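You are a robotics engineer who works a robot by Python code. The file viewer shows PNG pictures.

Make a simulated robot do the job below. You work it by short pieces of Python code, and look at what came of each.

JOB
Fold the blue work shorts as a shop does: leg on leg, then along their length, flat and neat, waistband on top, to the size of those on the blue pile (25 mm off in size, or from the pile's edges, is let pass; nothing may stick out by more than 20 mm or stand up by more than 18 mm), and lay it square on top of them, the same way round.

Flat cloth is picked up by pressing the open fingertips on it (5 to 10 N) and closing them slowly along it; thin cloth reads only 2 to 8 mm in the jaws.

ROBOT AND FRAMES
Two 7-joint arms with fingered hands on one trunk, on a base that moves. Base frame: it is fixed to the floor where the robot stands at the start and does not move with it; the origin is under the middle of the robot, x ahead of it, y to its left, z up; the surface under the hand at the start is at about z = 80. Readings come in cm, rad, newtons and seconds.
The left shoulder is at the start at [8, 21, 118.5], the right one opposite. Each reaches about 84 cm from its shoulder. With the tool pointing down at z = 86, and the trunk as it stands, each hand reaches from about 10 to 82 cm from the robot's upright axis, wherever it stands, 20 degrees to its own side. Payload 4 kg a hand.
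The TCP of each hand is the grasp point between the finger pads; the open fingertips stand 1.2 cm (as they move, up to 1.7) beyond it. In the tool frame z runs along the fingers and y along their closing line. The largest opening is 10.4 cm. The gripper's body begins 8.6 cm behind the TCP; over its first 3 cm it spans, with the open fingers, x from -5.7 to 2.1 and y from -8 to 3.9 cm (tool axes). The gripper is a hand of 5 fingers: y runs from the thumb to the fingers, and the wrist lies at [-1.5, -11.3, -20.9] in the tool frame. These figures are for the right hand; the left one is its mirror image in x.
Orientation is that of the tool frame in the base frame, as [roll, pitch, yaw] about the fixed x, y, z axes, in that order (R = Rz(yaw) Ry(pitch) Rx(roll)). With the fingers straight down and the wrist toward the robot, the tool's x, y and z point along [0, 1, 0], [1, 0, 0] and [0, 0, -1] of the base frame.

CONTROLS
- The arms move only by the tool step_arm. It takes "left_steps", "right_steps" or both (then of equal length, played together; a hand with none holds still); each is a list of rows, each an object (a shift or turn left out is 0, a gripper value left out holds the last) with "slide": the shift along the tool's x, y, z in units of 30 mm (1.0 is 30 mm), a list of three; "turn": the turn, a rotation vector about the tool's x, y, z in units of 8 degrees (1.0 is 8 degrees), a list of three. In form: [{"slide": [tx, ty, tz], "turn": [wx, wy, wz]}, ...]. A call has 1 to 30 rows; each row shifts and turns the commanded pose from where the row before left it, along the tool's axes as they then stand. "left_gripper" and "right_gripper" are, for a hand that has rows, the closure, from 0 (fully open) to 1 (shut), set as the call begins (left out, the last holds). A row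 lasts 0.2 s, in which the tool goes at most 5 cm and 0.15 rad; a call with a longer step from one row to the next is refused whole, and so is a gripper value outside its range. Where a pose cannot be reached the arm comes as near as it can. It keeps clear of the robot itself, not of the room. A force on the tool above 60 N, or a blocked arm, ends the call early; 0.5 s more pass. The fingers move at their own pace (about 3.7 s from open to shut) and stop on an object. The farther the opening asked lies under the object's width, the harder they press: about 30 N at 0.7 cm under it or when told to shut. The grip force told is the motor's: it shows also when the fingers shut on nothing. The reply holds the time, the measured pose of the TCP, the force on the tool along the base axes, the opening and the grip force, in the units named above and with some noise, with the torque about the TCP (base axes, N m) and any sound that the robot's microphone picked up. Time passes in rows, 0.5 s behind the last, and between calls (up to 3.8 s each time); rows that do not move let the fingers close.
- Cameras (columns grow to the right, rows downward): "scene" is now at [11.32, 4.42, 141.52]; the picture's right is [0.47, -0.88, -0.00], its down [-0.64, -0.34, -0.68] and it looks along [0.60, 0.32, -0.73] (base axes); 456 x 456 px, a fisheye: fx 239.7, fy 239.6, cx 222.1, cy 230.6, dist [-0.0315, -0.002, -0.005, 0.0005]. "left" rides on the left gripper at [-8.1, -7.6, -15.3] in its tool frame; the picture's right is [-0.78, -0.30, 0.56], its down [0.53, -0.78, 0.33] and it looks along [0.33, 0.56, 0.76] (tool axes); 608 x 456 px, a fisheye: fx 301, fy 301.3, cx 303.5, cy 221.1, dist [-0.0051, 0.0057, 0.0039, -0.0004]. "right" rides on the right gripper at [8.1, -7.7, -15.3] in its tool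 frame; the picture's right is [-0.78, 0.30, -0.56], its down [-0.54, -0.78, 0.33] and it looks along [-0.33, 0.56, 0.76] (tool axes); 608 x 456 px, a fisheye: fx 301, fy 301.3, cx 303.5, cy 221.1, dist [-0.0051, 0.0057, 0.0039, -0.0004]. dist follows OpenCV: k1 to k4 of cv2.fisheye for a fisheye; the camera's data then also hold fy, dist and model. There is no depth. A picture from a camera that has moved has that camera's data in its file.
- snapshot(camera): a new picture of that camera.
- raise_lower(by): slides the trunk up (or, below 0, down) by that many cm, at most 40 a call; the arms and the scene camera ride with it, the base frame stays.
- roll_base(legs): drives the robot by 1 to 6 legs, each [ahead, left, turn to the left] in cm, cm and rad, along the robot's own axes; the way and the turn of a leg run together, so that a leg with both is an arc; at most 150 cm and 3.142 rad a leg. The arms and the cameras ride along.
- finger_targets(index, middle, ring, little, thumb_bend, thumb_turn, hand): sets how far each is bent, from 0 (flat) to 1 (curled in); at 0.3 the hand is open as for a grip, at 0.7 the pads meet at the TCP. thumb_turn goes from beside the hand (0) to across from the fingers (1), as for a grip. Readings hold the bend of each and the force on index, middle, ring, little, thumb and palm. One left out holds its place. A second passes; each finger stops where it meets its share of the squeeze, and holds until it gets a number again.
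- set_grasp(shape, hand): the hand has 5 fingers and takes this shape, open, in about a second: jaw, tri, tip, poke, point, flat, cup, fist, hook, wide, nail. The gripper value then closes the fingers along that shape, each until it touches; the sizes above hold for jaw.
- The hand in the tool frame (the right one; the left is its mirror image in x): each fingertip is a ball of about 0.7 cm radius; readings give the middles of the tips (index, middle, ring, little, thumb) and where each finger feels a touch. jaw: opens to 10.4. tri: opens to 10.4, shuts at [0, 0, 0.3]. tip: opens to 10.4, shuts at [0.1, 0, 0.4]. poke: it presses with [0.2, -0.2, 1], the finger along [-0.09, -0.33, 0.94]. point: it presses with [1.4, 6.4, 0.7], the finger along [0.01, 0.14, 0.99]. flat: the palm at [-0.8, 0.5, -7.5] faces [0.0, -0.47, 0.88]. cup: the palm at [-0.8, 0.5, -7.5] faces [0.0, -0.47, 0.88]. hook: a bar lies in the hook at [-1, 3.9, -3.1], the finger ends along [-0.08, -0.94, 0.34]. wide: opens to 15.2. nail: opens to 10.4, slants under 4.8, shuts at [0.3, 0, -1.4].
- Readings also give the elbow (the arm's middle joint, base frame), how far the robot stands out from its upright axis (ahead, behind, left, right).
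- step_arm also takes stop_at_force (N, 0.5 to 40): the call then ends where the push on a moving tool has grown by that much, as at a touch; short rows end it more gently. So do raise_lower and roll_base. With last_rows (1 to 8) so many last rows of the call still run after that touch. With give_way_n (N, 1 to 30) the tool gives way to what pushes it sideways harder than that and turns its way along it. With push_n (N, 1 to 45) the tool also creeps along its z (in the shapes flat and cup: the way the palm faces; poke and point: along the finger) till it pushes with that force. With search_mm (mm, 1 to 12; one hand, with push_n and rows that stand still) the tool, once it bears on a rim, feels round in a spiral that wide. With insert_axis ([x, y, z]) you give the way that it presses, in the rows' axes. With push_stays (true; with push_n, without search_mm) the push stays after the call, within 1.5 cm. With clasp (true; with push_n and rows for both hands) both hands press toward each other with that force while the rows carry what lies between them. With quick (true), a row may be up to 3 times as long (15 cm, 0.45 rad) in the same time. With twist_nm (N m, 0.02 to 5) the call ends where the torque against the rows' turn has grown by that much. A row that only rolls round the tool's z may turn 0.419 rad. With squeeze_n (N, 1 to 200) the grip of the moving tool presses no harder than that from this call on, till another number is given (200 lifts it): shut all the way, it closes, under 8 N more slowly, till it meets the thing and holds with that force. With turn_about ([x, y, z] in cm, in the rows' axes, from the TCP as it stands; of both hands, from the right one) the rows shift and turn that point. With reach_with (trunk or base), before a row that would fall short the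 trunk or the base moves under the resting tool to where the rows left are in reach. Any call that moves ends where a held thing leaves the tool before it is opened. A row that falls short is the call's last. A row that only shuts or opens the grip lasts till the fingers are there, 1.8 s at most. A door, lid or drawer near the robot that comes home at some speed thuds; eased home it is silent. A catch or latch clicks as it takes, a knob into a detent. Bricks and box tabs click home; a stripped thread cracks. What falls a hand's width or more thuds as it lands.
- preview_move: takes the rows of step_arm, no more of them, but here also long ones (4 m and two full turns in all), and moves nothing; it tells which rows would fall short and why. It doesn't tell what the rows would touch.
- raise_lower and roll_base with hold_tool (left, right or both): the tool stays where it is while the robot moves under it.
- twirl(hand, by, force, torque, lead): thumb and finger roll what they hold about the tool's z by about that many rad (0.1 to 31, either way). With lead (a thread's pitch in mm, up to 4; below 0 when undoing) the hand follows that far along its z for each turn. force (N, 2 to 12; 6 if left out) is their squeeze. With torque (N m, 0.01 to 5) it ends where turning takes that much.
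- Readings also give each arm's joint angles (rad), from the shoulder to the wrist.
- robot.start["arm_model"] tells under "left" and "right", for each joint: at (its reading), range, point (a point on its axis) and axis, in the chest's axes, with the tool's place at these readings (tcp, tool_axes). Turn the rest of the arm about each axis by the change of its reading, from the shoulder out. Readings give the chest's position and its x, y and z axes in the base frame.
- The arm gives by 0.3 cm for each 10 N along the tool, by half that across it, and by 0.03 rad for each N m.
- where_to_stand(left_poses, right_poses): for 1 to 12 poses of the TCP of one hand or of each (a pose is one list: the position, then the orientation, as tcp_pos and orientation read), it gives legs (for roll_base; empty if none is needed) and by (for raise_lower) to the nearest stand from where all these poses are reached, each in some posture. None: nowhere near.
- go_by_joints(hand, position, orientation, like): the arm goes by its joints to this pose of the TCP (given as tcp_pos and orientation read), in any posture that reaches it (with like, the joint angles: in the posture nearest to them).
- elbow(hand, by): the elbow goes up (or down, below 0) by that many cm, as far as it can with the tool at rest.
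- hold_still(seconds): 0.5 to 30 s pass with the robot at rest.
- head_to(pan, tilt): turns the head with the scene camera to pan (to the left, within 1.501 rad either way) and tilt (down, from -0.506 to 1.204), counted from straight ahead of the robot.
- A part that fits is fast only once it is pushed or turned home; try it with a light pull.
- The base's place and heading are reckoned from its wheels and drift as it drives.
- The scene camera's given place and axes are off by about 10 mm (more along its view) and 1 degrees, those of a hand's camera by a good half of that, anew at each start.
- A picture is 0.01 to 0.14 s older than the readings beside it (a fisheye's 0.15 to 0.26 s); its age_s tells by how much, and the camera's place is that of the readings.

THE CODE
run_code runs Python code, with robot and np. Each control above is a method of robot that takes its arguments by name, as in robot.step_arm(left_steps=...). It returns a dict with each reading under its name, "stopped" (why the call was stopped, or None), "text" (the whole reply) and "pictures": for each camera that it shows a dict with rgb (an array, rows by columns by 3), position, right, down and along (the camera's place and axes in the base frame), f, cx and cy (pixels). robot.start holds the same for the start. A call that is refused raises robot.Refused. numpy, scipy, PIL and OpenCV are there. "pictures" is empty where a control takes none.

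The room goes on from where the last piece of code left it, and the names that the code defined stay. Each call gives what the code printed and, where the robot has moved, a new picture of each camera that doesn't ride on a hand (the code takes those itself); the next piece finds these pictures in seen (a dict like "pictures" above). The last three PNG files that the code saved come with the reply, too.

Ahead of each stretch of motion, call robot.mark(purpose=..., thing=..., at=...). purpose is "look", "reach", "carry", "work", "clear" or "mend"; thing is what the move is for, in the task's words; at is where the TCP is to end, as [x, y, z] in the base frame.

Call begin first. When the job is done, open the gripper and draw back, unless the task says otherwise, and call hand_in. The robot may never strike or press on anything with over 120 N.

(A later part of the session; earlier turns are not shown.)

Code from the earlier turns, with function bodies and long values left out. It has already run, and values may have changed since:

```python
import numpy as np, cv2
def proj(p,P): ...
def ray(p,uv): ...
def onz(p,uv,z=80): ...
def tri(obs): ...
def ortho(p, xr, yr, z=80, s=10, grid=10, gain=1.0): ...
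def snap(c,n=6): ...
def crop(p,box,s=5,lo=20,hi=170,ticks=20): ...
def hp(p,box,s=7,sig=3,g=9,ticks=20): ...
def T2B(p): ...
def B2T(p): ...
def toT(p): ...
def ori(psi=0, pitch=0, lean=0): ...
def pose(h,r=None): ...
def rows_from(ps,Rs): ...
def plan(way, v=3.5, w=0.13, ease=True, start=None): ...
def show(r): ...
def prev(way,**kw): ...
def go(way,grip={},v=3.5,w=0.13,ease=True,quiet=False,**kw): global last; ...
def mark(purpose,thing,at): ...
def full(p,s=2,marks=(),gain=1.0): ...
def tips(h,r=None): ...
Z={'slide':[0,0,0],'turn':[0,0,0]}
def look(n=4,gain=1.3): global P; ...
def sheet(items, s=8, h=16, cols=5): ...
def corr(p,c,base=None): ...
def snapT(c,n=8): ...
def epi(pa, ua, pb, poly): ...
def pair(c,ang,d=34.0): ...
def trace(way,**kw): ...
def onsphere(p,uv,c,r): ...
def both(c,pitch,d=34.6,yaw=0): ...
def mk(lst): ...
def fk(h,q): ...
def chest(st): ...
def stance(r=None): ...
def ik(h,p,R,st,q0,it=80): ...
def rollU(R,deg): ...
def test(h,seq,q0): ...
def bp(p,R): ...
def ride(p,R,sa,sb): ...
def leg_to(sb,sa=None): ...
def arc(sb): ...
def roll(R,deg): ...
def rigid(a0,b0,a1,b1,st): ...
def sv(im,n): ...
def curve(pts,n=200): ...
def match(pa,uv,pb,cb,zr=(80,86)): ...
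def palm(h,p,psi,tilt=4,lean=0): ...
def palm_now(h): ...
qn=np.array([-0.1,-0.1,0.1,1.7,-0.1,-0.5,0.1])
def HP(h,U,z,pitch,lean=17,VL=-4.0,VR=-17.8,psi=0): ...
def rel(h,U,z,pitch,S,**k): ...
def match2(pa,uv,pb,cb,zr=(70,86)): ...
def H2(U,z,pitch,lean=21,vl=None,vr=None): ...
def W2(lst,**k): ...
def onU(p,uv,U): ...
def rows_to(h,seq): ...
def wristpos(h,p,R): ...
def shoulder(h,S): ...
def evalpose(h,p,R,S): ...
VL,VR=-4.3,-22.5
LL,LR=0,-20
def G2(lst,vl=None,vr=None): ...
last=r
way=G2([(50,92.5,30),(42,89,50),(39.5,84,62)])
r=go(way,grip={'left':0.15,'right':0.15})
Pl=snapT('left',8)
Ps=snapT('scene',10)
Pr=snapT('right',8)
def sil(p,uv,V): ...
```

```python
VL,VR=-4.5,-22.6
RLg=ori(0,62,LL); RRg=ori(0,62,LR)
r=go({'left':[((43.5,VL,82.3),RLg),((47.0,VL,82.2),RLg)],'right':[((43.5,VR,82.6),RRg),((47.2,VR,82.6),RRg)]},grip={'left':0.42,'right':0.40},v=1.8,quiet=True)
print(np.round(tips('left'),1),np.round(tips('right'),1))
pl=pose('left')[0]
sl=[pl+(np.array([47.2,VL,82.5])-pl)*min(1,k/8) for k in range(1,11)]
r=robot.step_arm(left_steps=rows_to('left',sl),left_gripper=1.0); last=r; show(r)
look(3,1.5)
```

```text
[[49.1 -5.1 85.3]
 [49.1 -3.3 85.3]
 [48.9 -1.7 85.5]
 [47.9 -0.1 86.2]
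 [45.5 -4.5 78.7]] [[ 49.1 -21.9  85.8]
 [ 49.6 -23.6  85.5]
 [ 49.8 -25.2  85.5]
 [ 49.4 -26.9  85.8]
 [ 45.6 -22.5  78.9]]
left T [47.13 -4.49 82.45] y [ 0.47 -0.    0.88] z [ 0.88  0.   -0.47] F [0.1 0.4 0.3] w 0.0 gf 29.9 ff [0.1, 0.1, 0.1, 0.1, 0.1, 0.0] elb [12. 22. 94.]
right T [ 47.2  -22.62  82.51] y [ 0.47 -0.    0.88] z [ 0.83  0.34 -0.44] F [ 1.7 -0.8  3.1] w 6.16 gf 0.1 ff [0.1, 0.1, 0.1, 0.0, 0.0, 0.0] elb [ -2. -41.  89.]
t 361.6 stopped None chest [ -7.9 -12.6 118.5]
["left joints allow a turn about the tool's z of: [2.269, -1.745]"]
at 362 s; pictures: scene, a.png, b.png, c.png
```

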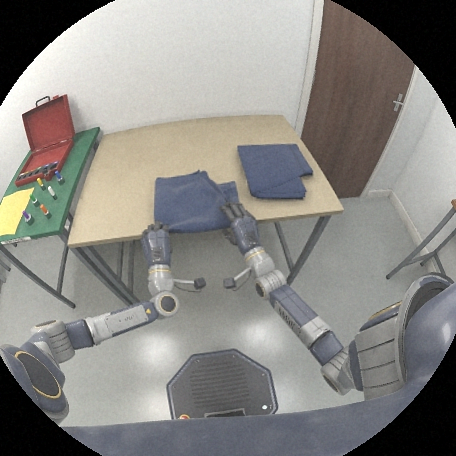

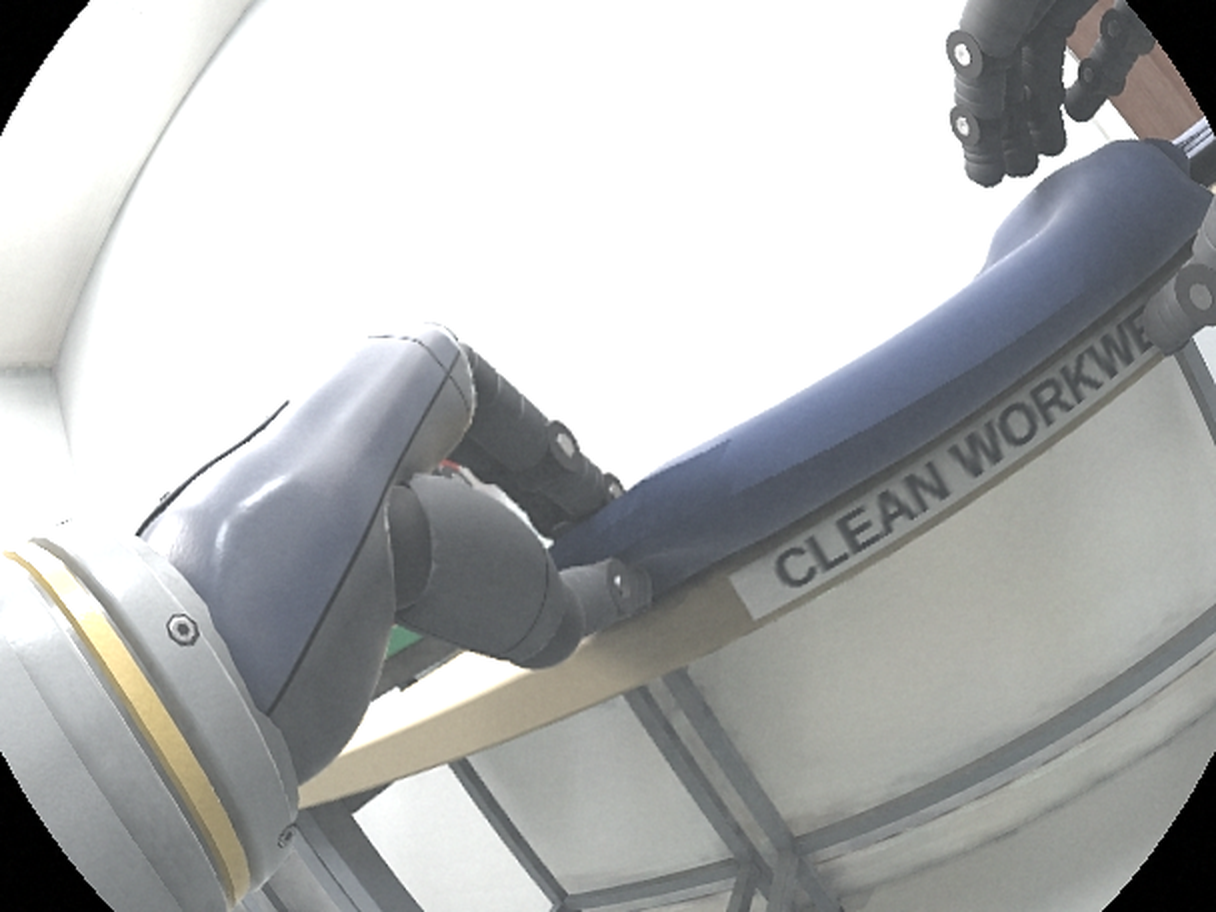

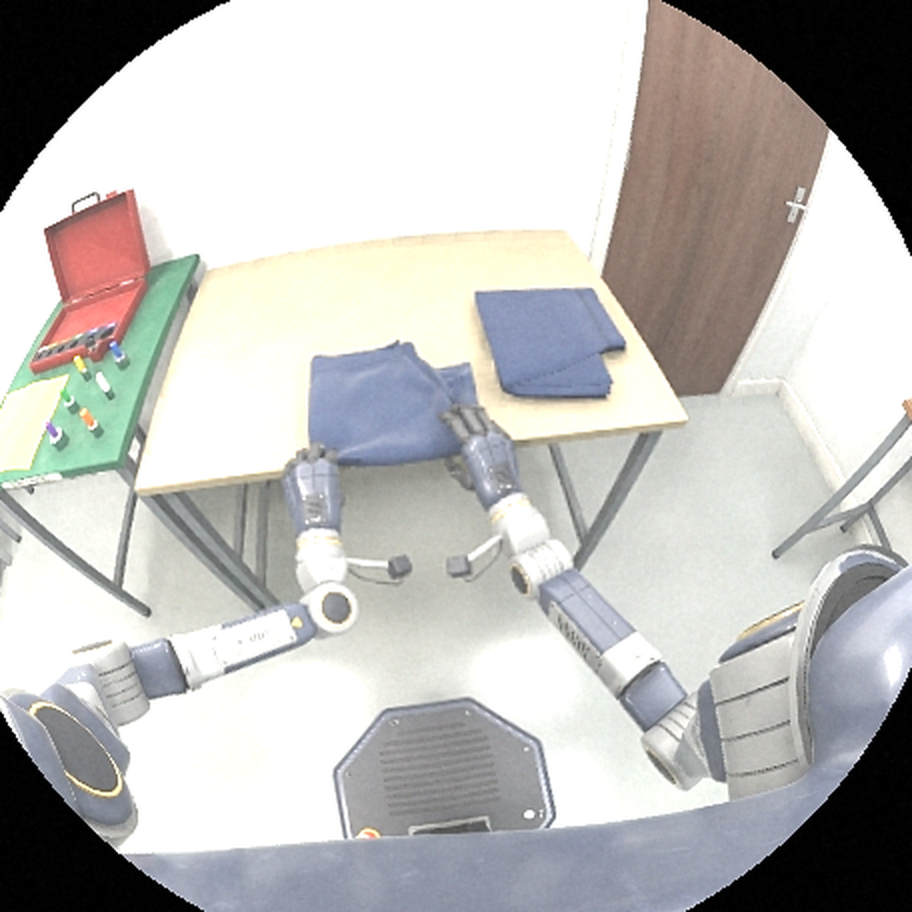

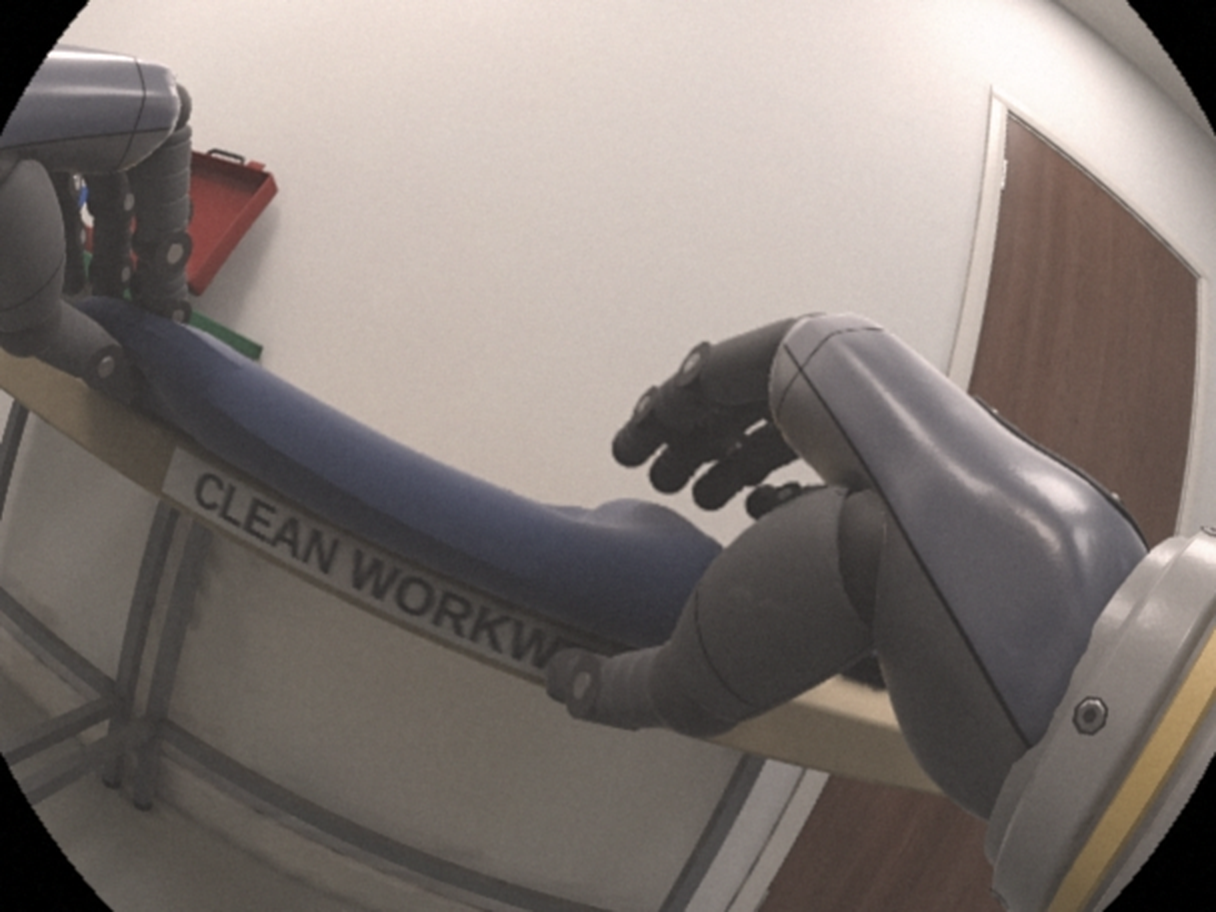

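```python
r=go({'left':[((46.6,VL,84),RLg),((46.3,VL,85.2),RLg),((46.3,VL,85.25),RLg)],'right':[((47.9,VR,83.4),RRg),((48.1,VR,85.1),RRg),((50.8,VR,85.2),RRg)]},v=0.9)
print(np.round(tips('right'),1))
look(3,1.5)
```

```text
left T [46.4  -4.45 85.23] y [0.47 0.   0.88] z [ 0.88  0.   -0.47] F [ 0.5 -0.4 -2.8] w 0.0 gf 30.0 ff [0.1, 0.1, 0.0, 0.0, 0.0, 0.1] elb [11. 23. 95.]
right T [ 50.81 -22.6   85.21] y [ 0.48 -0.    0.88] z [ 0.83  0.34 -0.45] F [ 2.4 -0.2  2.7] w 6.19 gf 0.1 ff [0.0, 0.0, 0.0, 0.0, 0.1, 0.0] elb [ -1. -32.  88.]
t 364.5 stopped None chest [ -7.9 -12.6 118.4]
["left joints allow a turn about the tool's z of: [2.269, -1.92]", "right joints allow a turn about the tool's z of: [0.0, -4.887]"]
[[ 52.7 -21.9  88.5]
 [ 53.3 -23.6  88.2]
 [ 53.5 -25.2  88.2]
 [ 53.  -26.9  88.5]
 [ 49.2 -22.5  81.6]]
at 365 s; pictures: scene, a.png, b.png, c.png
```

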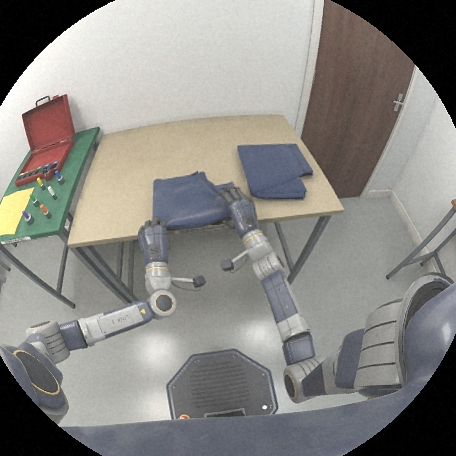

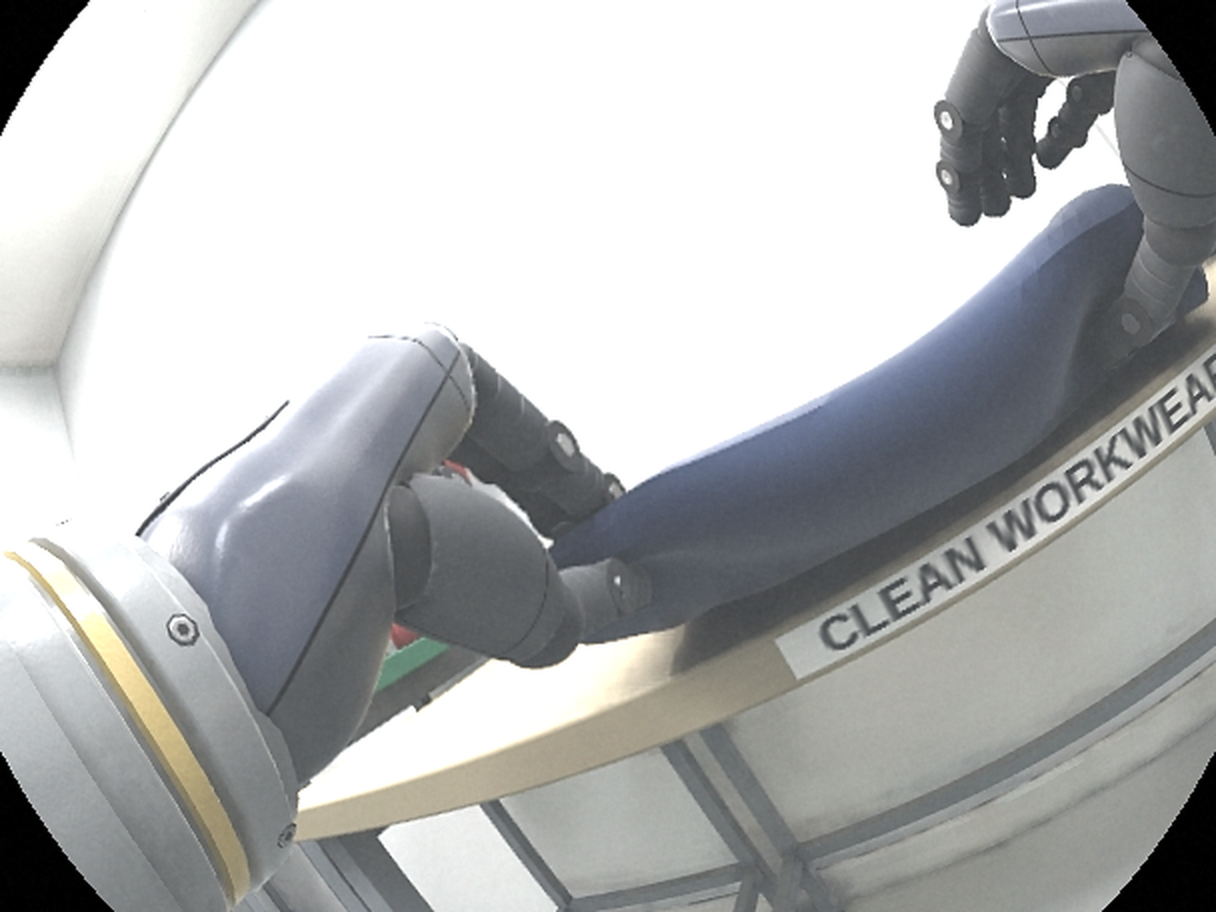

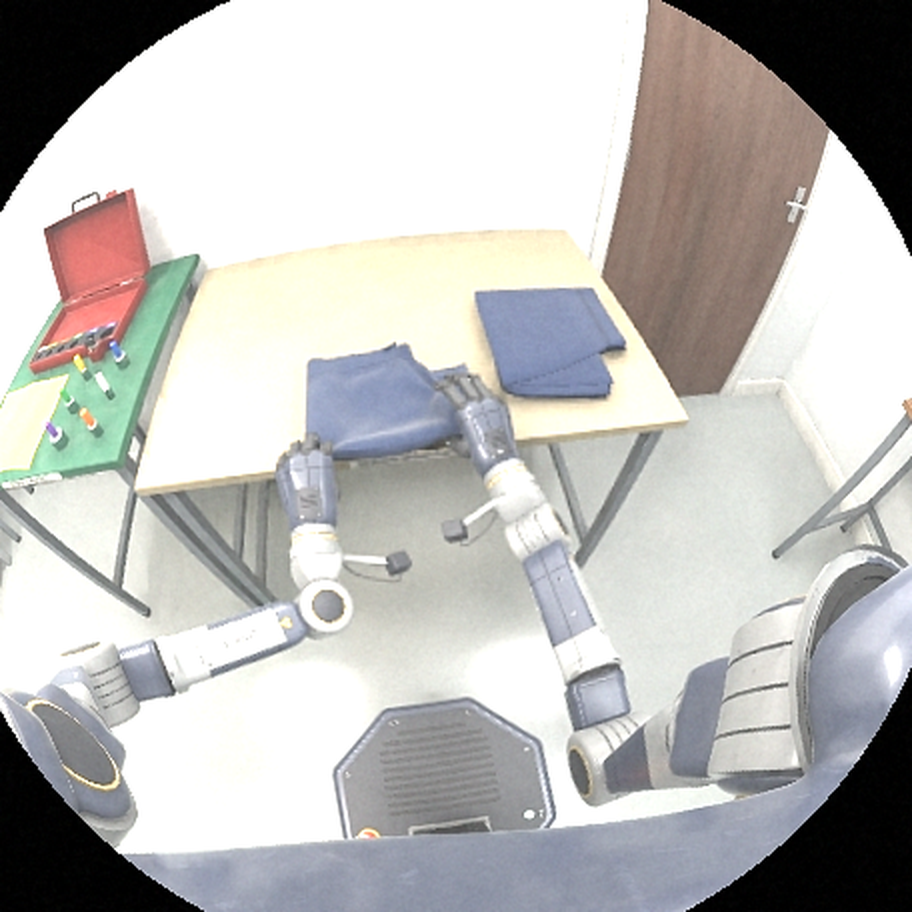

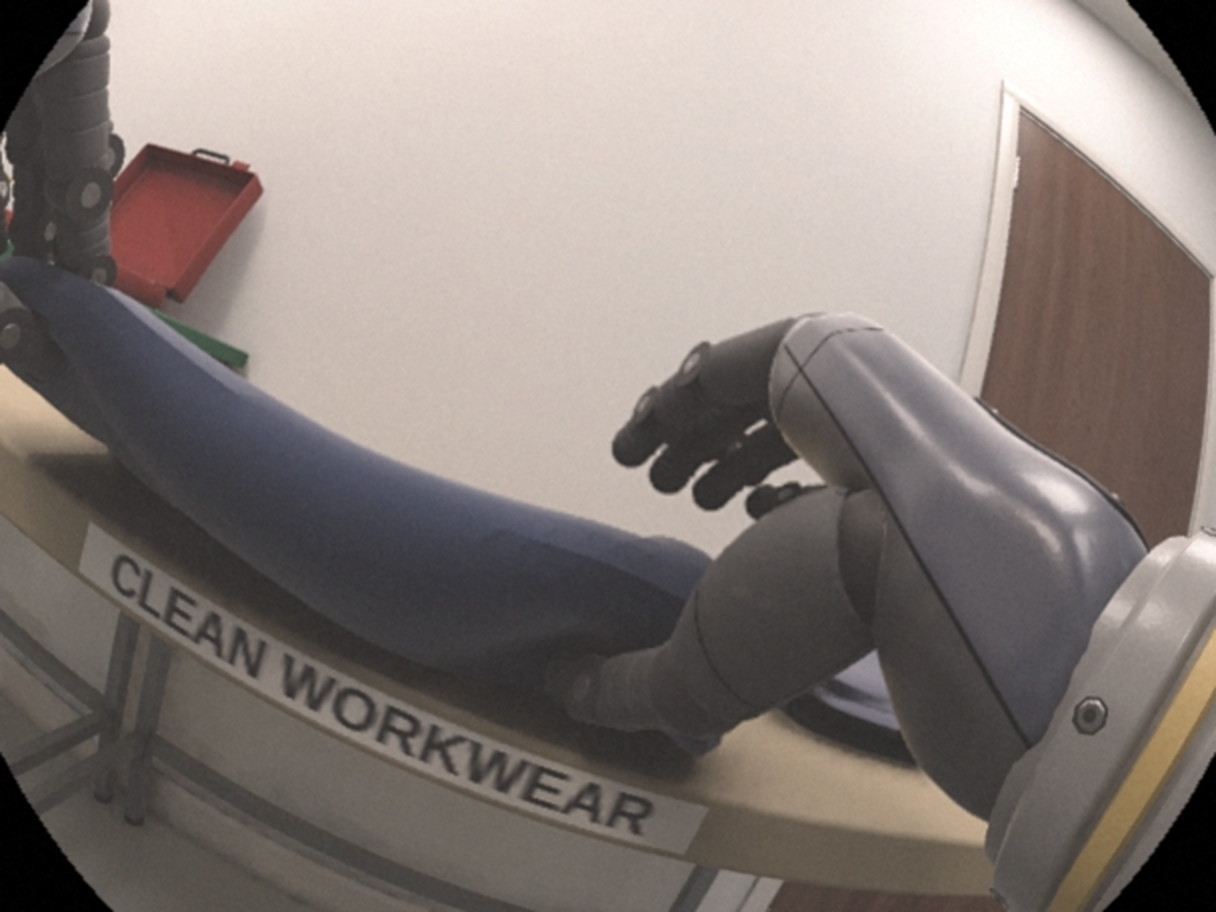

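```python
r=go({'right':[((49.6,VR,84.8),ori(0,72,LR))]},grip={'right':1.0},v=0.4,w=0.04,quiet=True)
r=robot.step_arm(right_steps=[Z]*5); last=r; show(r)
mark('carry','folded blue work shorts',(81,-36,85))
r=go({'left':[((47.5,VL,92),ori(0,48,LL))],'right':[((49.5,VR,90.8),ori(0,48,LR))]},v=1.6)
look(3,1.5)
```

```text
left T [46.39 -4.44 85.24] y [0.47 0.   0.88] z [ 0.88  0.   -0.47] F [ 0.5 -0.2 -2.6] w 0.0 gf 29.9 ff [0.0, 0.0, 0.1, 0.0, 0.1, 0.0] elb [11. 23. 95.]
right T [ 49.58 -22.6   84.79] y [0.31 0.   0.95] z [ 0.89  0.34 -0.29] F [0.9 1.6 3.7] w 0.0 gf 30.4 ff [0.0, 0.0, 0.1, 0.0, 0.1, 0.0] elb [ -1. -32.  88.]
t 367.9 stopped None chest [ -7.9 -12.6 118.4]
["right joints allow a turn about the tool's z of: [5.236, -2.967]"]
left T [47.55 -4.54 92.04] y [ 0.67 -0.    0.74] z [ 0.74 -0.   -0.67] F [ 0.9 -0.5 -1.8] w 0.0 gf 29.9 ff [0.1, 0.1, 0.0, 0.0, 0.0, 0.0] elb [12. 25. 96.]
right T [ 49.45 -22.59  90.78] y [ 0.67 -0.    0.74] z [ 0.7   0.34 -0.63] F [ 2.  -0.3  1.5] w 0.0 gf 29.8 ff [0.0, 0.0, 0.0, 0.1, 0.0, 0.1] elb [  1. -45.  91.]
t 369.7 stopped None chest [ -7.9 -12.6 118.4]
["left joints allow a turn about the tool's z of: [1.571, -4.712]", "right joints allow a turn about the tool's z of: [0.175, -0.175]"]
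at 370 s; pictures: scene, a.png, b.png, c.png
```

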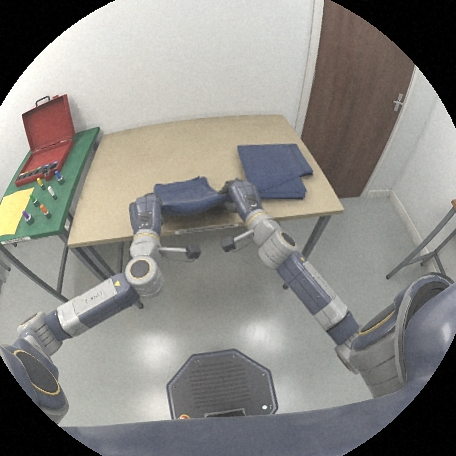

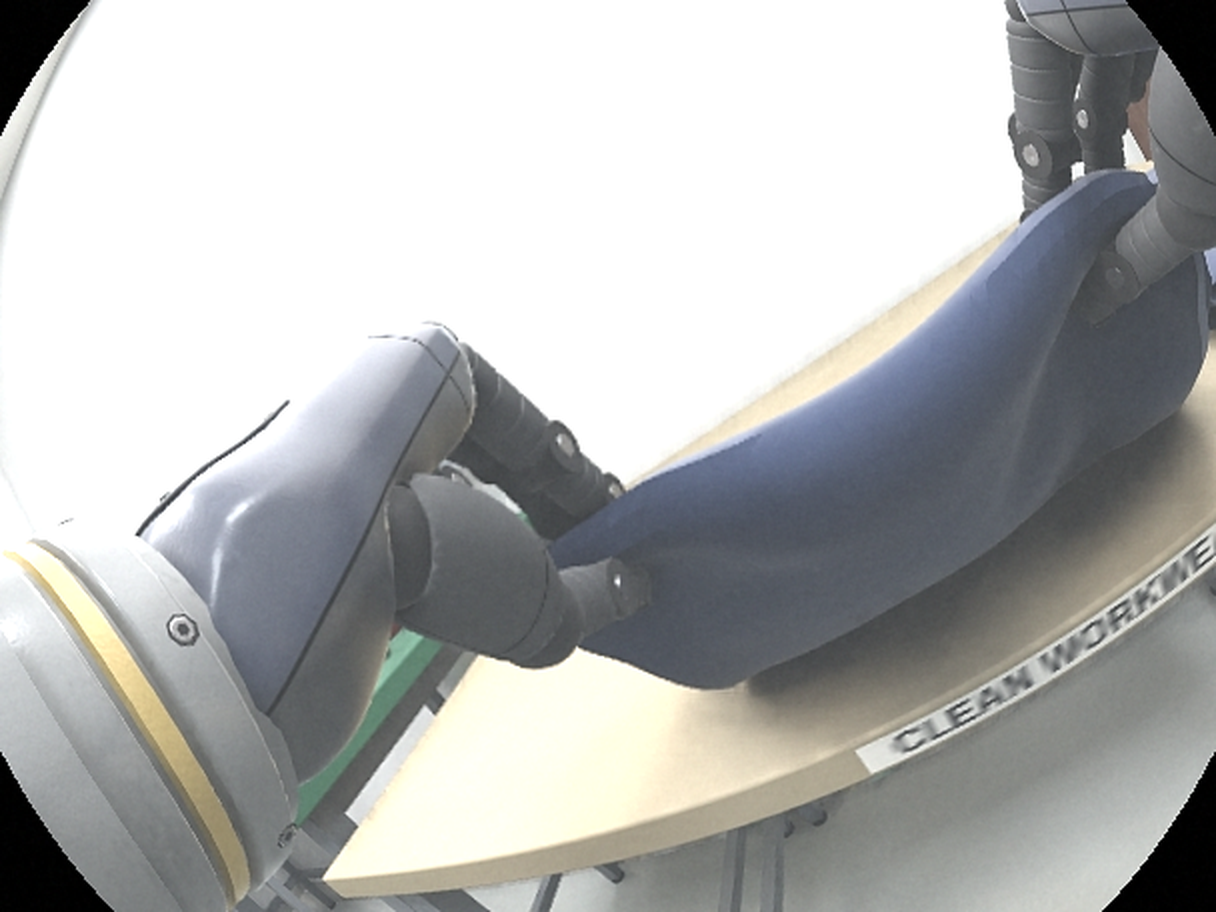

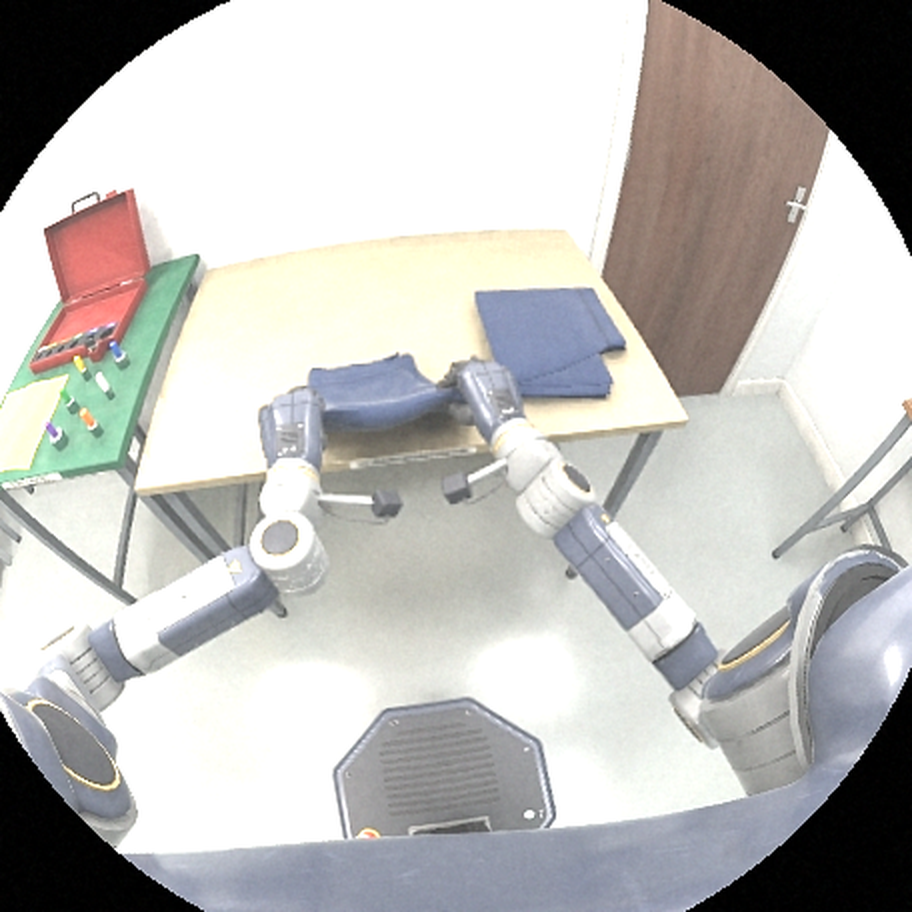

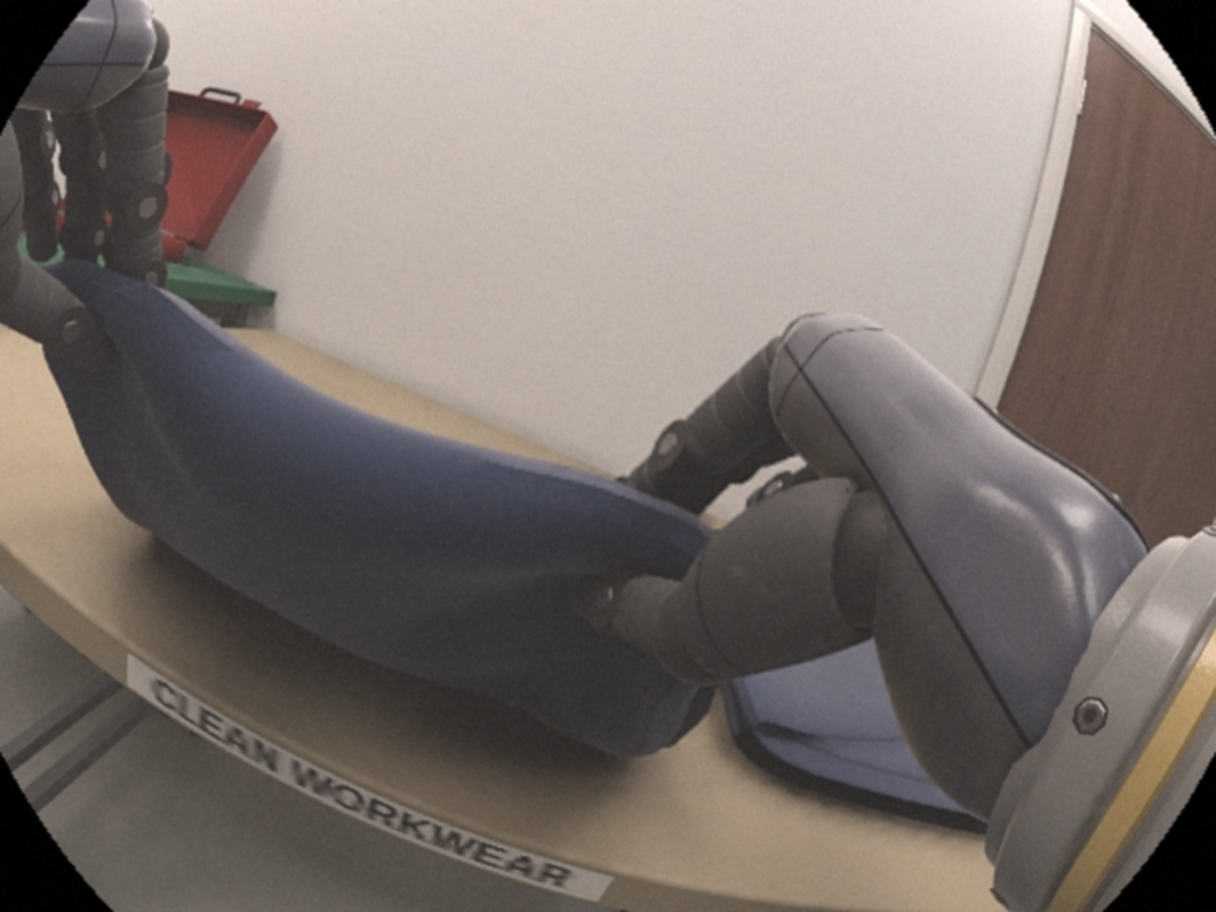

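```python
def LAY(v,z,pt,UL=81.1,sep=18.7,db=1.3,psi=-90):
    RL_=ori(psi,pt,LL); RR_=ori(psi,pt,LR)
    a=np.radians(psi); fw=np.array([np.cos(a),np.sin(a),0]); lf=np.array([-np.sin(a),np.cos(a),0])
    # direction of the cloth leaving the grip
    inc=np.radians(np.interp(z,[85,95,110],[80,35,5])); d=fw*np.sin(inc)+np.array([0,0,-np.cos(inc)])
    pL=np.array([UL,v,z]); return {'left':(pL,RL_),'right':(pL-lf*sep+d*db,RR_)}
path=[(-68,112,22),(-68,108,22),(-64,103.5,26),(-59,99.5,30),(-52,95,35),(-45,90.5,40),(-40,87.3,44),(-36.2,85.3,46)]
st=stance()
for S in [(24,-10,-65,118.4),(24,-12,-60,118.4)]:
    way={h:[ride(*LAY(*a)[h],S,st) for a in path] for h in ('left','right')}
    print(S,np.round(way['left'][0][0],1),np.round(way['right'][0][0],1))
    prev(way,v=8,w=0.3)
    for h in ('left','right'):
        test(h,[(*LAY(*a)[h],S) for a in path[::2]+path[-1:]],last[h+'_joint angles'])
```

```text
(24, -10, -65, 118.4) [ 68.8  14.7 112. ] [ 61.   -2.3 110.7]
(long: 32 36 )
32 rows: right hand would fall short: row 1, 2, 3, 4, 5, 6, 7, 8, 9, 10, 11, 12, 13, 14, 15, 18, 21 (row 1: joint 1 at its end (1 is at the shoulder); short by 4.0 cm and 0.035 rad; the last pose is in reach with the trunk moved by -10.0 cm; with reach_with the robot looks for a place from which the rows are in reach)
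left fingertips at the last pose, as now bent (base frame): [[38.3, 39.7, 91.8], [38.3, 41.4, 91.8], [38.0, 43.2, 92.0], [37.3, 44.7, 93.1], [36.8, 40.5, 90.8]]
right fingertips at the last pose, as now bent (base frame): [[38.2, 22.3, 91.2], [38.3, 20.9, 90.7], [37.9, 19.1, 90.3], [40.7, 17.1, 93.1], [36.9, 21.9, 89.9]]
left [ 81. -68. 112.] (24, -10, -65, 118.4) err 0.0 0.00 q [ 0.6  1.8 -1.8  0.6 -0.7  0.7  2.5] elb [ 72. -21. 126.] wr(rob) [61. 36.  9.] cam(rob) [62. 25.  5.]
left [ 81. -64. 104.] (24, -10, -65, 118.4) err 0.0 0.00 q [ 0.8  1.7 -1.8  0.9 -0.7  0.5  2.3] elb [ 75. -16. 122.] wr(rob) [56. 38. -1.] cam(rob) [57. 27. -4.]
left [ 81. -52.  95.] (24, -10, -65, 118.4) err 0.0 0.00 q [ 1.3  1.3 -1.7  1.3 -0.6  0.3  1.9] elb [ 75.  -2. 111.] wr(rob) [ 44.  44. -13.] cam(rob) [ 45.  33. -15.]
left [ 81. -40.  87.] (24, -10, -65, 118.4) err 0.0 0.00 q [ 1.7  0.8 -1.6  1.3 -0.7  0.7  1.5] elb [64.  6. 99.] wr(rob) [ 31.  50. -24.] cam(rob) [ 33.  39. -25.]
left [ 81. -36.  85.] (24, -10, -65, 118.4) err 0.0 0.00 q [ 1.8  0.7 -1.5  1.3 -0.9  0.9  1.4] elb [59.  6. 95.] wr(rob) [ 28.  52. -27.] cam(rob) [ 30.  40. -28.]
right [ 62. -68. 111.] (24, -10, -65, 118.4) err 80.3 2.75 q [-1.8 -1.1  2.1  2.2 -2.  -2.  -1.5] elb [-13. -42. 105.] wr(rob) [ 28. -29.   5.] cam(rob) [58. 18.  5.]
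right [ 62. -64. 102.] (24, -10, -65, 118.4) err 0.0 0.00 q [-0.2  1.6 -1.9  1.  -2.5  1.3 -1.1] elb [ 25. -51. 121.] wr(rob) [45. 12. -4.] cam(rob) [54. 20. -4.]
right [ 62. -53.  94.] (24, -10, -65, 118.4) err 0.0 0.00 q [-0.5  1.6 -2.2  1.1 -2.5  1.5 -0.7] elb [ 32. -44. 120.] wr(rob) [ 33.  18. -15.] cam(rob) [ 41.  26. -15.]
right [ 62. -41.  87.] (24, -10, -65, 118.4) err 0.0 0.00 q [-0.9  1.3 -2.4  0.9 -2.5  1.7 -0.6] elb [ 37. -34. 113.] wr(rob) [ 21.  23. -26.] cam(rob) [ 30.  31. -24.]
right [ 62. -37.  85.] (24, -10, -65, 118.4) err 0.0 0.00 q [-1.1  1.3 -2.3  0.7 -2.4  1.8 -0.6] elb [ 37. -30. 111.] wr(rob) [ 18.  25. -28.] cam(rob) [ 26.  33. -27.]
(24, -12, -60, 118.4) [ 69.2   8.9 112. ] [ 59.9  -7.4 110.7]
(long: 31 35 )
31 rows: right hand would fall short: row 1, 2, 3, 4, 5, 6, 7, 8, 9, 10, 11, 12, 13, 17, 20 (row 1: joint 1 at its end (1 is at the shoulder); short by 4.0 cm and 0.035 rad; the last pose is in reach with the trunk moved by -10.0 cm; with reach_with the robot looks for a place from which the rows are in reach)
left fingertips at the last pose, as now bent (base frame): [[39.0, 36.4, 90.7], [39.1, 38.1, 90.7], [39.0, 40.0, 90.8], [38.4, 41.6, 91.9], [37.5, 37.3, 89.6]]
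right fingertips at the last pose, as now bent (base frame): [[37.5, 19.2, 90.1], [37.6, 17.8, 89.7], [37.0, 16.0, 89.2], [39.5, 13.8, 92.1], [36.2, 18.9, 88.8]]
left [ 81. -68. 112.] (24, -12, -60, 118.4) err 0.0 0.00 q [ 0.5  1.8 -1.8  0.6 -0.7  0.7  2.5] elb [ 72. -22. 125.] wr(rob) [62. 32.  9.] cam(rob) [62. 21.  5.]
left [ 81. -64. 104.] (24, -12, -60, 118.4) err 0.0 0.00 q [ 0.7  1.7 -1.8  0.9 -0.7  0.5  2.3] elb [ 75. -16. 121.] wr(rob) [58. 34. -1.] cam(rob) [58. 23. -4.]
left [ 81. -52.  95.] (24, -12, -60, 118.4) err 0.0 0.00 q [ 1.2  1.3 -1.7  1.3 -0.6  0.4  1.9] elb [ 74.  -2. 111.] wr(rob) [ 45.  41. -13.] cam(rob) [ 46.  30. -15.]
left [ 81. -40.  87.] (24, -12, -60, 118.4) err 0.0 0.00 q [ 1.6  0.8 -1.6  1.3 -0.8  0.8  1.5] elb [63.  5. 98.] wr(rob) [ 34.  48. -24.] cam(rob) [ 35.  36. -25.]
left [ 81. -36.  85.] (24, -12, -60, 118.4) err 0.0 0.00 q [ 1.7  0.5 -1.2  1.3 -1.2  1.1  1.5] elb [57.  2. 92.] wr(rob) [ 30.  50. -27.] cam(rob) [ 31.  38. -28.]
right [ 62. -68. 111.] (24, -12, -60, 118.4) err 53.8 1.10 q [-1.8 -1.1  1.8  2.2  0.1 -2.   2.1] elb [-11. -47. 105.] wr(rob) [ 31. -27.  -1.] cam(rob) [57. 14.  5.]
right [ 62. -64. 102.] (24, -12, -60, 118.4) err 28.6 1.35 q [-1.2  1.   0.9  1.9 -2.8  1.1 -2.8] elb [ 33. -23. 101.] wr(rob) [35. -6.  3.] cam(rob) [53. 16. -4.]
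right [ 62. -53.  94.] (24, -12, -60, 118.4) err 5.4 1.42 q [-1.6  1.4  2.   1.1 -2.8 -0.8 -3. ] elb [ 34. -13. 114.] wr(rob) [ 31.  18. -18.] cam(rob) [ 42.  23. -15.]
right [ 62. -41.  87.] (24, -12, -60, 118.4) err 4.8 1.11 q [-1.7  1.1  1.9  0.8 -2.8 -1.2 -3. ] elb [ 29. -11. 105.] wr(rob) [ 21.  23. -28.] cam(rob) [ 31.  29. -24.]
right [ 62. -37.  85.] (24, -12, -60, 118.4) err 4.0 1.03 q [-1.7  1.   1.8  0.6 -2.8 -1.4 -3. ] elb [ 29. -11. 104.] wr(rob) [ 18.  25. -30.] cam(rob) [ 27.  31. -27.]
at 370 s; pictures: scene
```

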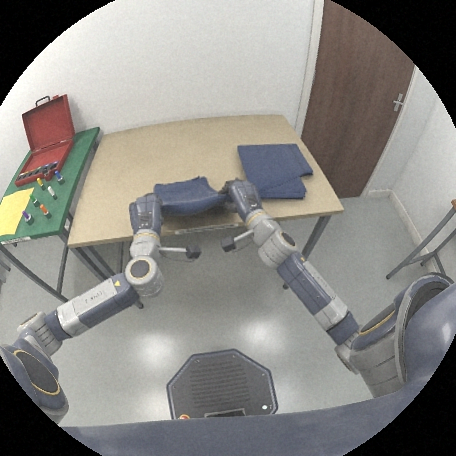

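```python
print(np.round(last['left_joint angles'],2),np.round(last['right_joint angles'],2))
def HG(U,V,z,pt,psi=0,sep=18.7,db=1.3):
    o=LAY(V,z,pt,UL=U,sep=sep,db=db,psi=psi); return o
for lst in ([(52,-4.2,101,38),(57,-4.2,112,25)],[(50,-4.2,100,42),(52,-4.2,106,35)],[(54,-4.2,99,35),(62,0,112,22)]):
    way={h:[HG(*a)[h] for a in lst] for h in ('left','right')}
    prev(way,v=2.5)
test('right',[(*LAY(*a)['right'],(24,-10,-65,118.4)) for a in path],qn)
```

```text
[ 0.82  0.73 -1.86  1.81 -0.79 -1.12  1.53] [-1.85 -0.37  1.44  1.72 -0.52 -0.23  1.13]
10 rows: right hand would fall short: row 1, 2, 3, 4, 5, 6, 7, 8, 9, 10 (row 1: joint 1 at its end (1 is at the shoulder); short by 0.8 cm and 0.017 rad; another posture of the arm reaches the last pose; with reach_with the robot looks for a place from which the rows are in reach)
left fingertips at the last pose, as now bent (base frame): [[55.2, 17.0, 111.7], [54.4, 18.5, 111.7], [53.5, 20.1, 111.9], [52.4, 21.3, 113.2], [53.2, 17.0, 111.1]]
right fingertips at the last pose, as now bent (base frame): [[61.6, 1.0, 110.8], [62.2, -0.3, 110.3], [62.6, -2.2, 109.9], [66.5, -2.6, 112.0], [60.4, -0.1, 109.8]]
7 rows: right hand would fall short: row 2, 3, 4, 5, 6, 7 (row 2: joint 1 at its end (1 is at the shoulder); short by 2.2 cm and 0.035 rad; another posture of the arm reaches the last pose; with reach_with the robot looks for a place from which the rows are in reach)
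left fingertips at the last pose, as now bent (base frame): [[50.6, 15.1, 105.8], [49.8, 16.7, 105.8], [48.8, 18.2, 106.0], [47.6, 19.3, 107.2], [48.7, 15.2, 104.9]]
right fingertips at the last pose, as now bent (base frame): [[57.1, -0.9, 104.9], [57.8, -2.1, 104.4], [58.2, -4.0, 104.0], [61.8, -4.5, 106.6], [56.1, -1.9, 103.7]]
12 rows: right hand would fall short: row 1, 2, 3, 4, 5, 6, 7, 8, 9, 10, 11, 12 (row 1: joint 1 at its end (1 is at the shoulder); short by 0.8 cm and 0.017 rad; another posture of the arm reaches the last pose; with reach_with the robot looks for a place from which the rows are in reach)
left fingertips at the last pose, as now bent (base frame): [[58.3, 22.8, 111.6], [57.5, 24.3, 111.7], [56.5, 25.9, 111.9], [55.6, 27.1, 113.2], [56.3, 22.7, 111.1]]
right fingertips at the last pose, as now bent (base frame): [[64.6, 6.7, 110.8], [65.2, 5.5, 110.2], [65.6, 3.6, 109.9], [69.5, 3.2, 111.8], [63.4, 5.6, 109.9]]
right [ 62. -68. 111.] (24, -10, -65, 118.4) err 0.0 0.00 q [-0.6  1.2 -0.   0.9 -0.7 -1.3  1. ] elb [ 32. -39. 106.] wr(rob) [49. 10.  6.] cam(rob) [58. 18.  5.]
right [ 62. -68. 107.] (24, -10, -65, 118.4) err 0.0 0.00 q [-0.7  1.1  0.1  0.9 -0.8 -1.2  1. ] elb [ 32. -38. 104.] wr(rob) [49. 10.  2.] cam(rob) [58. 18.  1.]
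right [ 62. -64. 102.] (24, -10, -65, 118.4) err 0.0 0.00 q [-0.8  1.   0.1  1.  -0.9 -1.2  1.1] elb [ 30. -34. 100.] wr(rob) [45. 12. -4.] cam(rob) [54. 20. -4.]
right [ 62. -60.  98.] (24, -10, -65, 118.4) err 0.0 0.00 q [-0.9  0.8  0.1  1.1 -1.  -1.2  1.3] elb [ 28. -31.  97.] wr(rob) [40. 14. -9.] cam(rob) [48. 22. -9.]
right [ 62. -53.  94.] (24, -10, -65, 118.4) err 0.0 0.00 q [-1.   0.7  0.   1.1 -1.2 -1.2  1.5] elb [ 26. -28.  94.] wr(rob) [ 33.  18. -15.] cam(rob) [ 41.  26. -15.]
right [ 62. -46.  90.] (24, -10, -65, 118.4) err 0.0 0.00 q [-1.1  0.6 -0.1  1.  -1.3 -1.4  1.7] elb [ 24. -26.  93.] wr(rob) [ 26.  21. -21.] cam(rob) [ 35.  29. -20.]
right [ 62. -41.  87.] (24, -10, -65, 118.4) err 0.0 0.00 q [-1.2  0.6 -0.2  0.9 -1.4 -1.5  1.9] elb [ 24. -25.  93.] wr(rob) [ 21.  23. -26.] cam(rob) [ 30.  31. -24.]
right [ 62. -37.  85.] (24, -10, -65, 118.4) err 0.0 0.00 q [-1.3  0.7 -0.2  0.7 -1.4 -1.5  2. ] elb [ 25. -24.  94.] wr(rob) [ 18.  25. -28.] cam(rob) [ 26.  33. -27.]
at 370 s; pictures: scene
```

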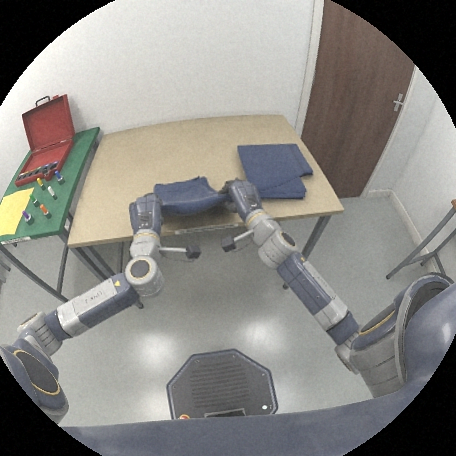

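```python
r=robot.elbow(hand='right',by=-6); last=r; show(r)
print(r['text'][:400])
print(np.round(last['right_joint angles'],2))
for lst in ([(52,-4.2,101,38),(57,-4.2,112,25)],[(54,-4.2,99,35),(62,0,112,22)]):
    way={h:[HG(*a)[h] for a in lst] for h in ('left','right')}
    prev(way,v=2.5)
```

```text
left T [47.55 -4.52 92.03] y [ 0.67 -0.    0.74] z [ 0.74 -0.   -0.67] F [ 0.4 -1.  -0.2] w 0.0 gf 30.2 ff [0.0, 0.0, 0.0, 0.0, 0.0, 0.0] elb [12. 25. 96.]
right T [ 49.53 -22.61  90.84] y [ 0.67 -0.    0.74] z [ 0.7   0.34 -0.63] F [1.1 0.1 3. ] w 0.0 gf 30.1 ff [0.0, 0.0, 0.1, 0.1, 0.1, 0.1] elb [ -1. -40.  89.]
t 371.3 stopped None chest [ -7.9 -12.5 118.4]
['right hand out of reach, approached as far as the arm can: row 1']
clock: 371.3
left_tcp_pos: [45.78, 13.62, 92.03]
left_orientation: [2.306, -0.002, 1.952]
left_wrist_force: [0.8, -0.8, -0.2]
left_ft_torque: [0.06, -0.03, 0.16]
left_grip_width: 0.0
left_gripper_force: 30.2
left_shape: jaw
left_bend: [0.69, 0.71, 0.71, 0.72, 0.66, 1.0]
left_finger forces: [0.0, 0.0, 0.0, 0.0, 0.0, 0.0]
left_fingertips: [[-0.65, 0.37, 0.53], [0.96, 0.26, 0.39], [2.83, 0.05, 0.12],
[-1.81 -0.19  1.56  1.72  0.18 -0.2   0.25]
10 rows: right hand would fall short: row 1, 2, 3, 4, 5, 6, 7, 8, 9, 10 (row 1: joint 1 at its end (1 is at the shoulder); short by 0.6 cm and 0.017 rad; another posture of the arm reaches the last pose; with reach_with the robot looks for a place from which the rows are in reach)
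left fingertips at the last pose, as now bent (base frame): [[55.2, 17.0, 111.7], [54.4, 18.5, 111.7], [53.5, 20.0, 111.9], [52.4, 21.3, 113.2], [53.2, 16.9, 111.1]]
right fingertips at the last pose, as now bent (base frame): [[61.5, 0.9, 110.7], [62.1, -0.3, 110.2], [62.5, -2.2, 109.9], [66.5, -2.6, 112.0], [60.3, -0.2, 109.8]]
12 rows: right hand would fall short: row 1, 2, 3, 4, 5, 6, 7, 8, 9, 10, 11, 12 (row 1: joint 1 at its end (1 is at the shoulder); short by 0.7 cm and 0.017 rad; another posture of the arm reaches the last pose; with reach_with the robot looks for a place from which the rows are in reach)
left fingertips at the last pose, as now bent (base frame): [[58.3, 22.7, 111.6], [57.5, 24.3, 111.7], [56.6, 25.8, 111.9], [55.6, 27.0, 113.2], [56.3, 22.7, 111.1]]
right fingertips at the last pose, as now bent (base frame): [[64.6, 6.7, 110.7], [65.2, 5.4, 110.2], [65.5, 3.6, 109.9], [69.6, 3.2, 111.8], [63.3, 5.6, 109.8]]
at 371 s; pictures: scene
```

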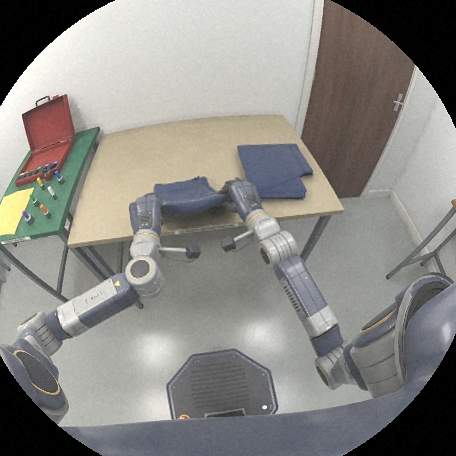

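```python
def pv(lst,**k):
    way={h:[HG(*a)[h] for a in lst] for h in ('left','right')}
    rows=plan(way,**k)
    if isinstance(rows,tuple): rows=rows[0]
    kw={h+'_steps':rows[h] for h in ('left','right')} if 'left' in rows else rows
    r=robot.preview_move(**kw); print(lst,'->',r['text'].split('\n')[0][:230])
rows=plan({h:[HG(48,0,93,48)[h]] for h in ('left','right')}); print(type(rows), rows.keys() if isinstance(rows,dict) else [type(x) for x in rows])
for lst in ([(47.5,4,93,46),(52,8,101,38),(60,10,112,25)],
            [(46,2,95,46),(50,8,102,38),(60,10,112,25)],
            [(44,-4.2,96,48),(46,4,103,42),(60,10,112,25)],
            [(42,-4.2,93,52),(42,-4.2,103,52),(60,4,112,25)],
            [(47.5,-4.2,95,55),(48,-4.2,103,58),(58,-4.2,112,45)],
            [(47.5,6,92,48,-12),(52,12,101,38,-20),(64,14,112,25,-25)]):
    pv(lst,v=2.5)
```

```text
<class 'dict'> dict_keys(['left', 'right'])
[(47.5, 4, 93, 46), (52, 8, 101, 38), (60, 10, 112, 25)] -> every row is in reach
[(46, 2, 95, 46), (50, 8, 102, 38), (60, 10, 112, 25)] -> every row is in reach
[(44, -4.2, 96, 48), (46, 4, 103, 42), (60, 10, 112, 25)] -> every row is in reach
[(42, -4.2, 93, 52), (42, -4.2, 103, 52), (60, 4, 112, 25)] -> every row is in reach
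[(47.5, -4.2, 95, 55), (48, -4.2, 103, 58), (58, -4.2, 112, 45)] -> right hand would fall short: row 5, 6, 7, 8, 9, 10, 11 (row 5: joint 1 at its end (1 is at the shoulder); short by 0.9 cm and 0.0 rad; another posture of the arm reaches the last pose; with reach_with the robot looks for a place f
[(47.5, 6, 92, 48, -12), (52, 12, 101, 38, -20), (64, 14, 112, 25, -25)] -> every row is in reach
at 371 s; pictures: scene
```

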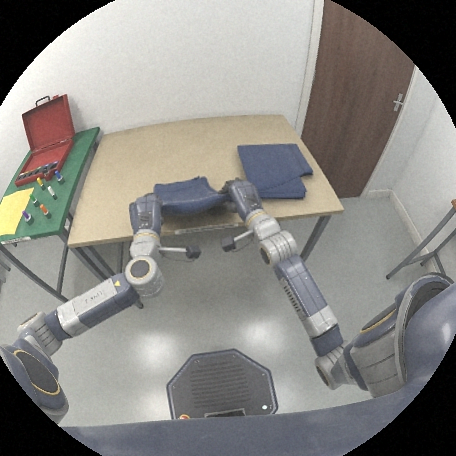

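```python
S3=(24,-10,-65,118.4); st=stance()
def pv2(lst,S,pth):
    w1={h:[HG(*a)[h] for a in lst]+[ride(*LAY(*pth[0])[h],S,st)] for h in ('left','right')}
    rows=plan(w1,v=3.2); n=len(rows['left'])
    w2={h:[ride(*LAY(*a)[h],S,st) for a in pth[1:]] for h in ('left','right')}
    rows2=plan(w2,v=7,w=0.3,ease=False,start={h:w1[h][-1] for h in w1})
    L=rows['left']+rows2['left']; Rr=rows['right']+rows2['right']
    r=robot.preview_move(left_steps=L[:30],right_steps=Rr[:30]); print(n,len(L),lst,'->',r['text'].split('\n')[0][:260])
for lst in ([(45,-3,96,48),(46,-1,107,42)],[(44,-3,96,48),(44.5,-1,107,42)],[(45.5,-1,96,48),(47,2,107,40)],[(43,-4,95,50),(43,-2,106,46)]):
    pv2(lst,S3,path)
```

```text
16 26 [(45, -3, 96, 48), (46, -1, 107, 42)] -> every row is in reach
17 27 [(44, -3, 96, 48), (44.5, -1, 107, 42)] -> every row is in reach
15 25 [(45.5, -1, 96, 48), (47, 2, 107, 40)] -> every row is in reach
18 28 [(43, -4, 95, 50), (43, -2, 106, 46)] -> every row is in reach
at 371 s; pictures: scene
```

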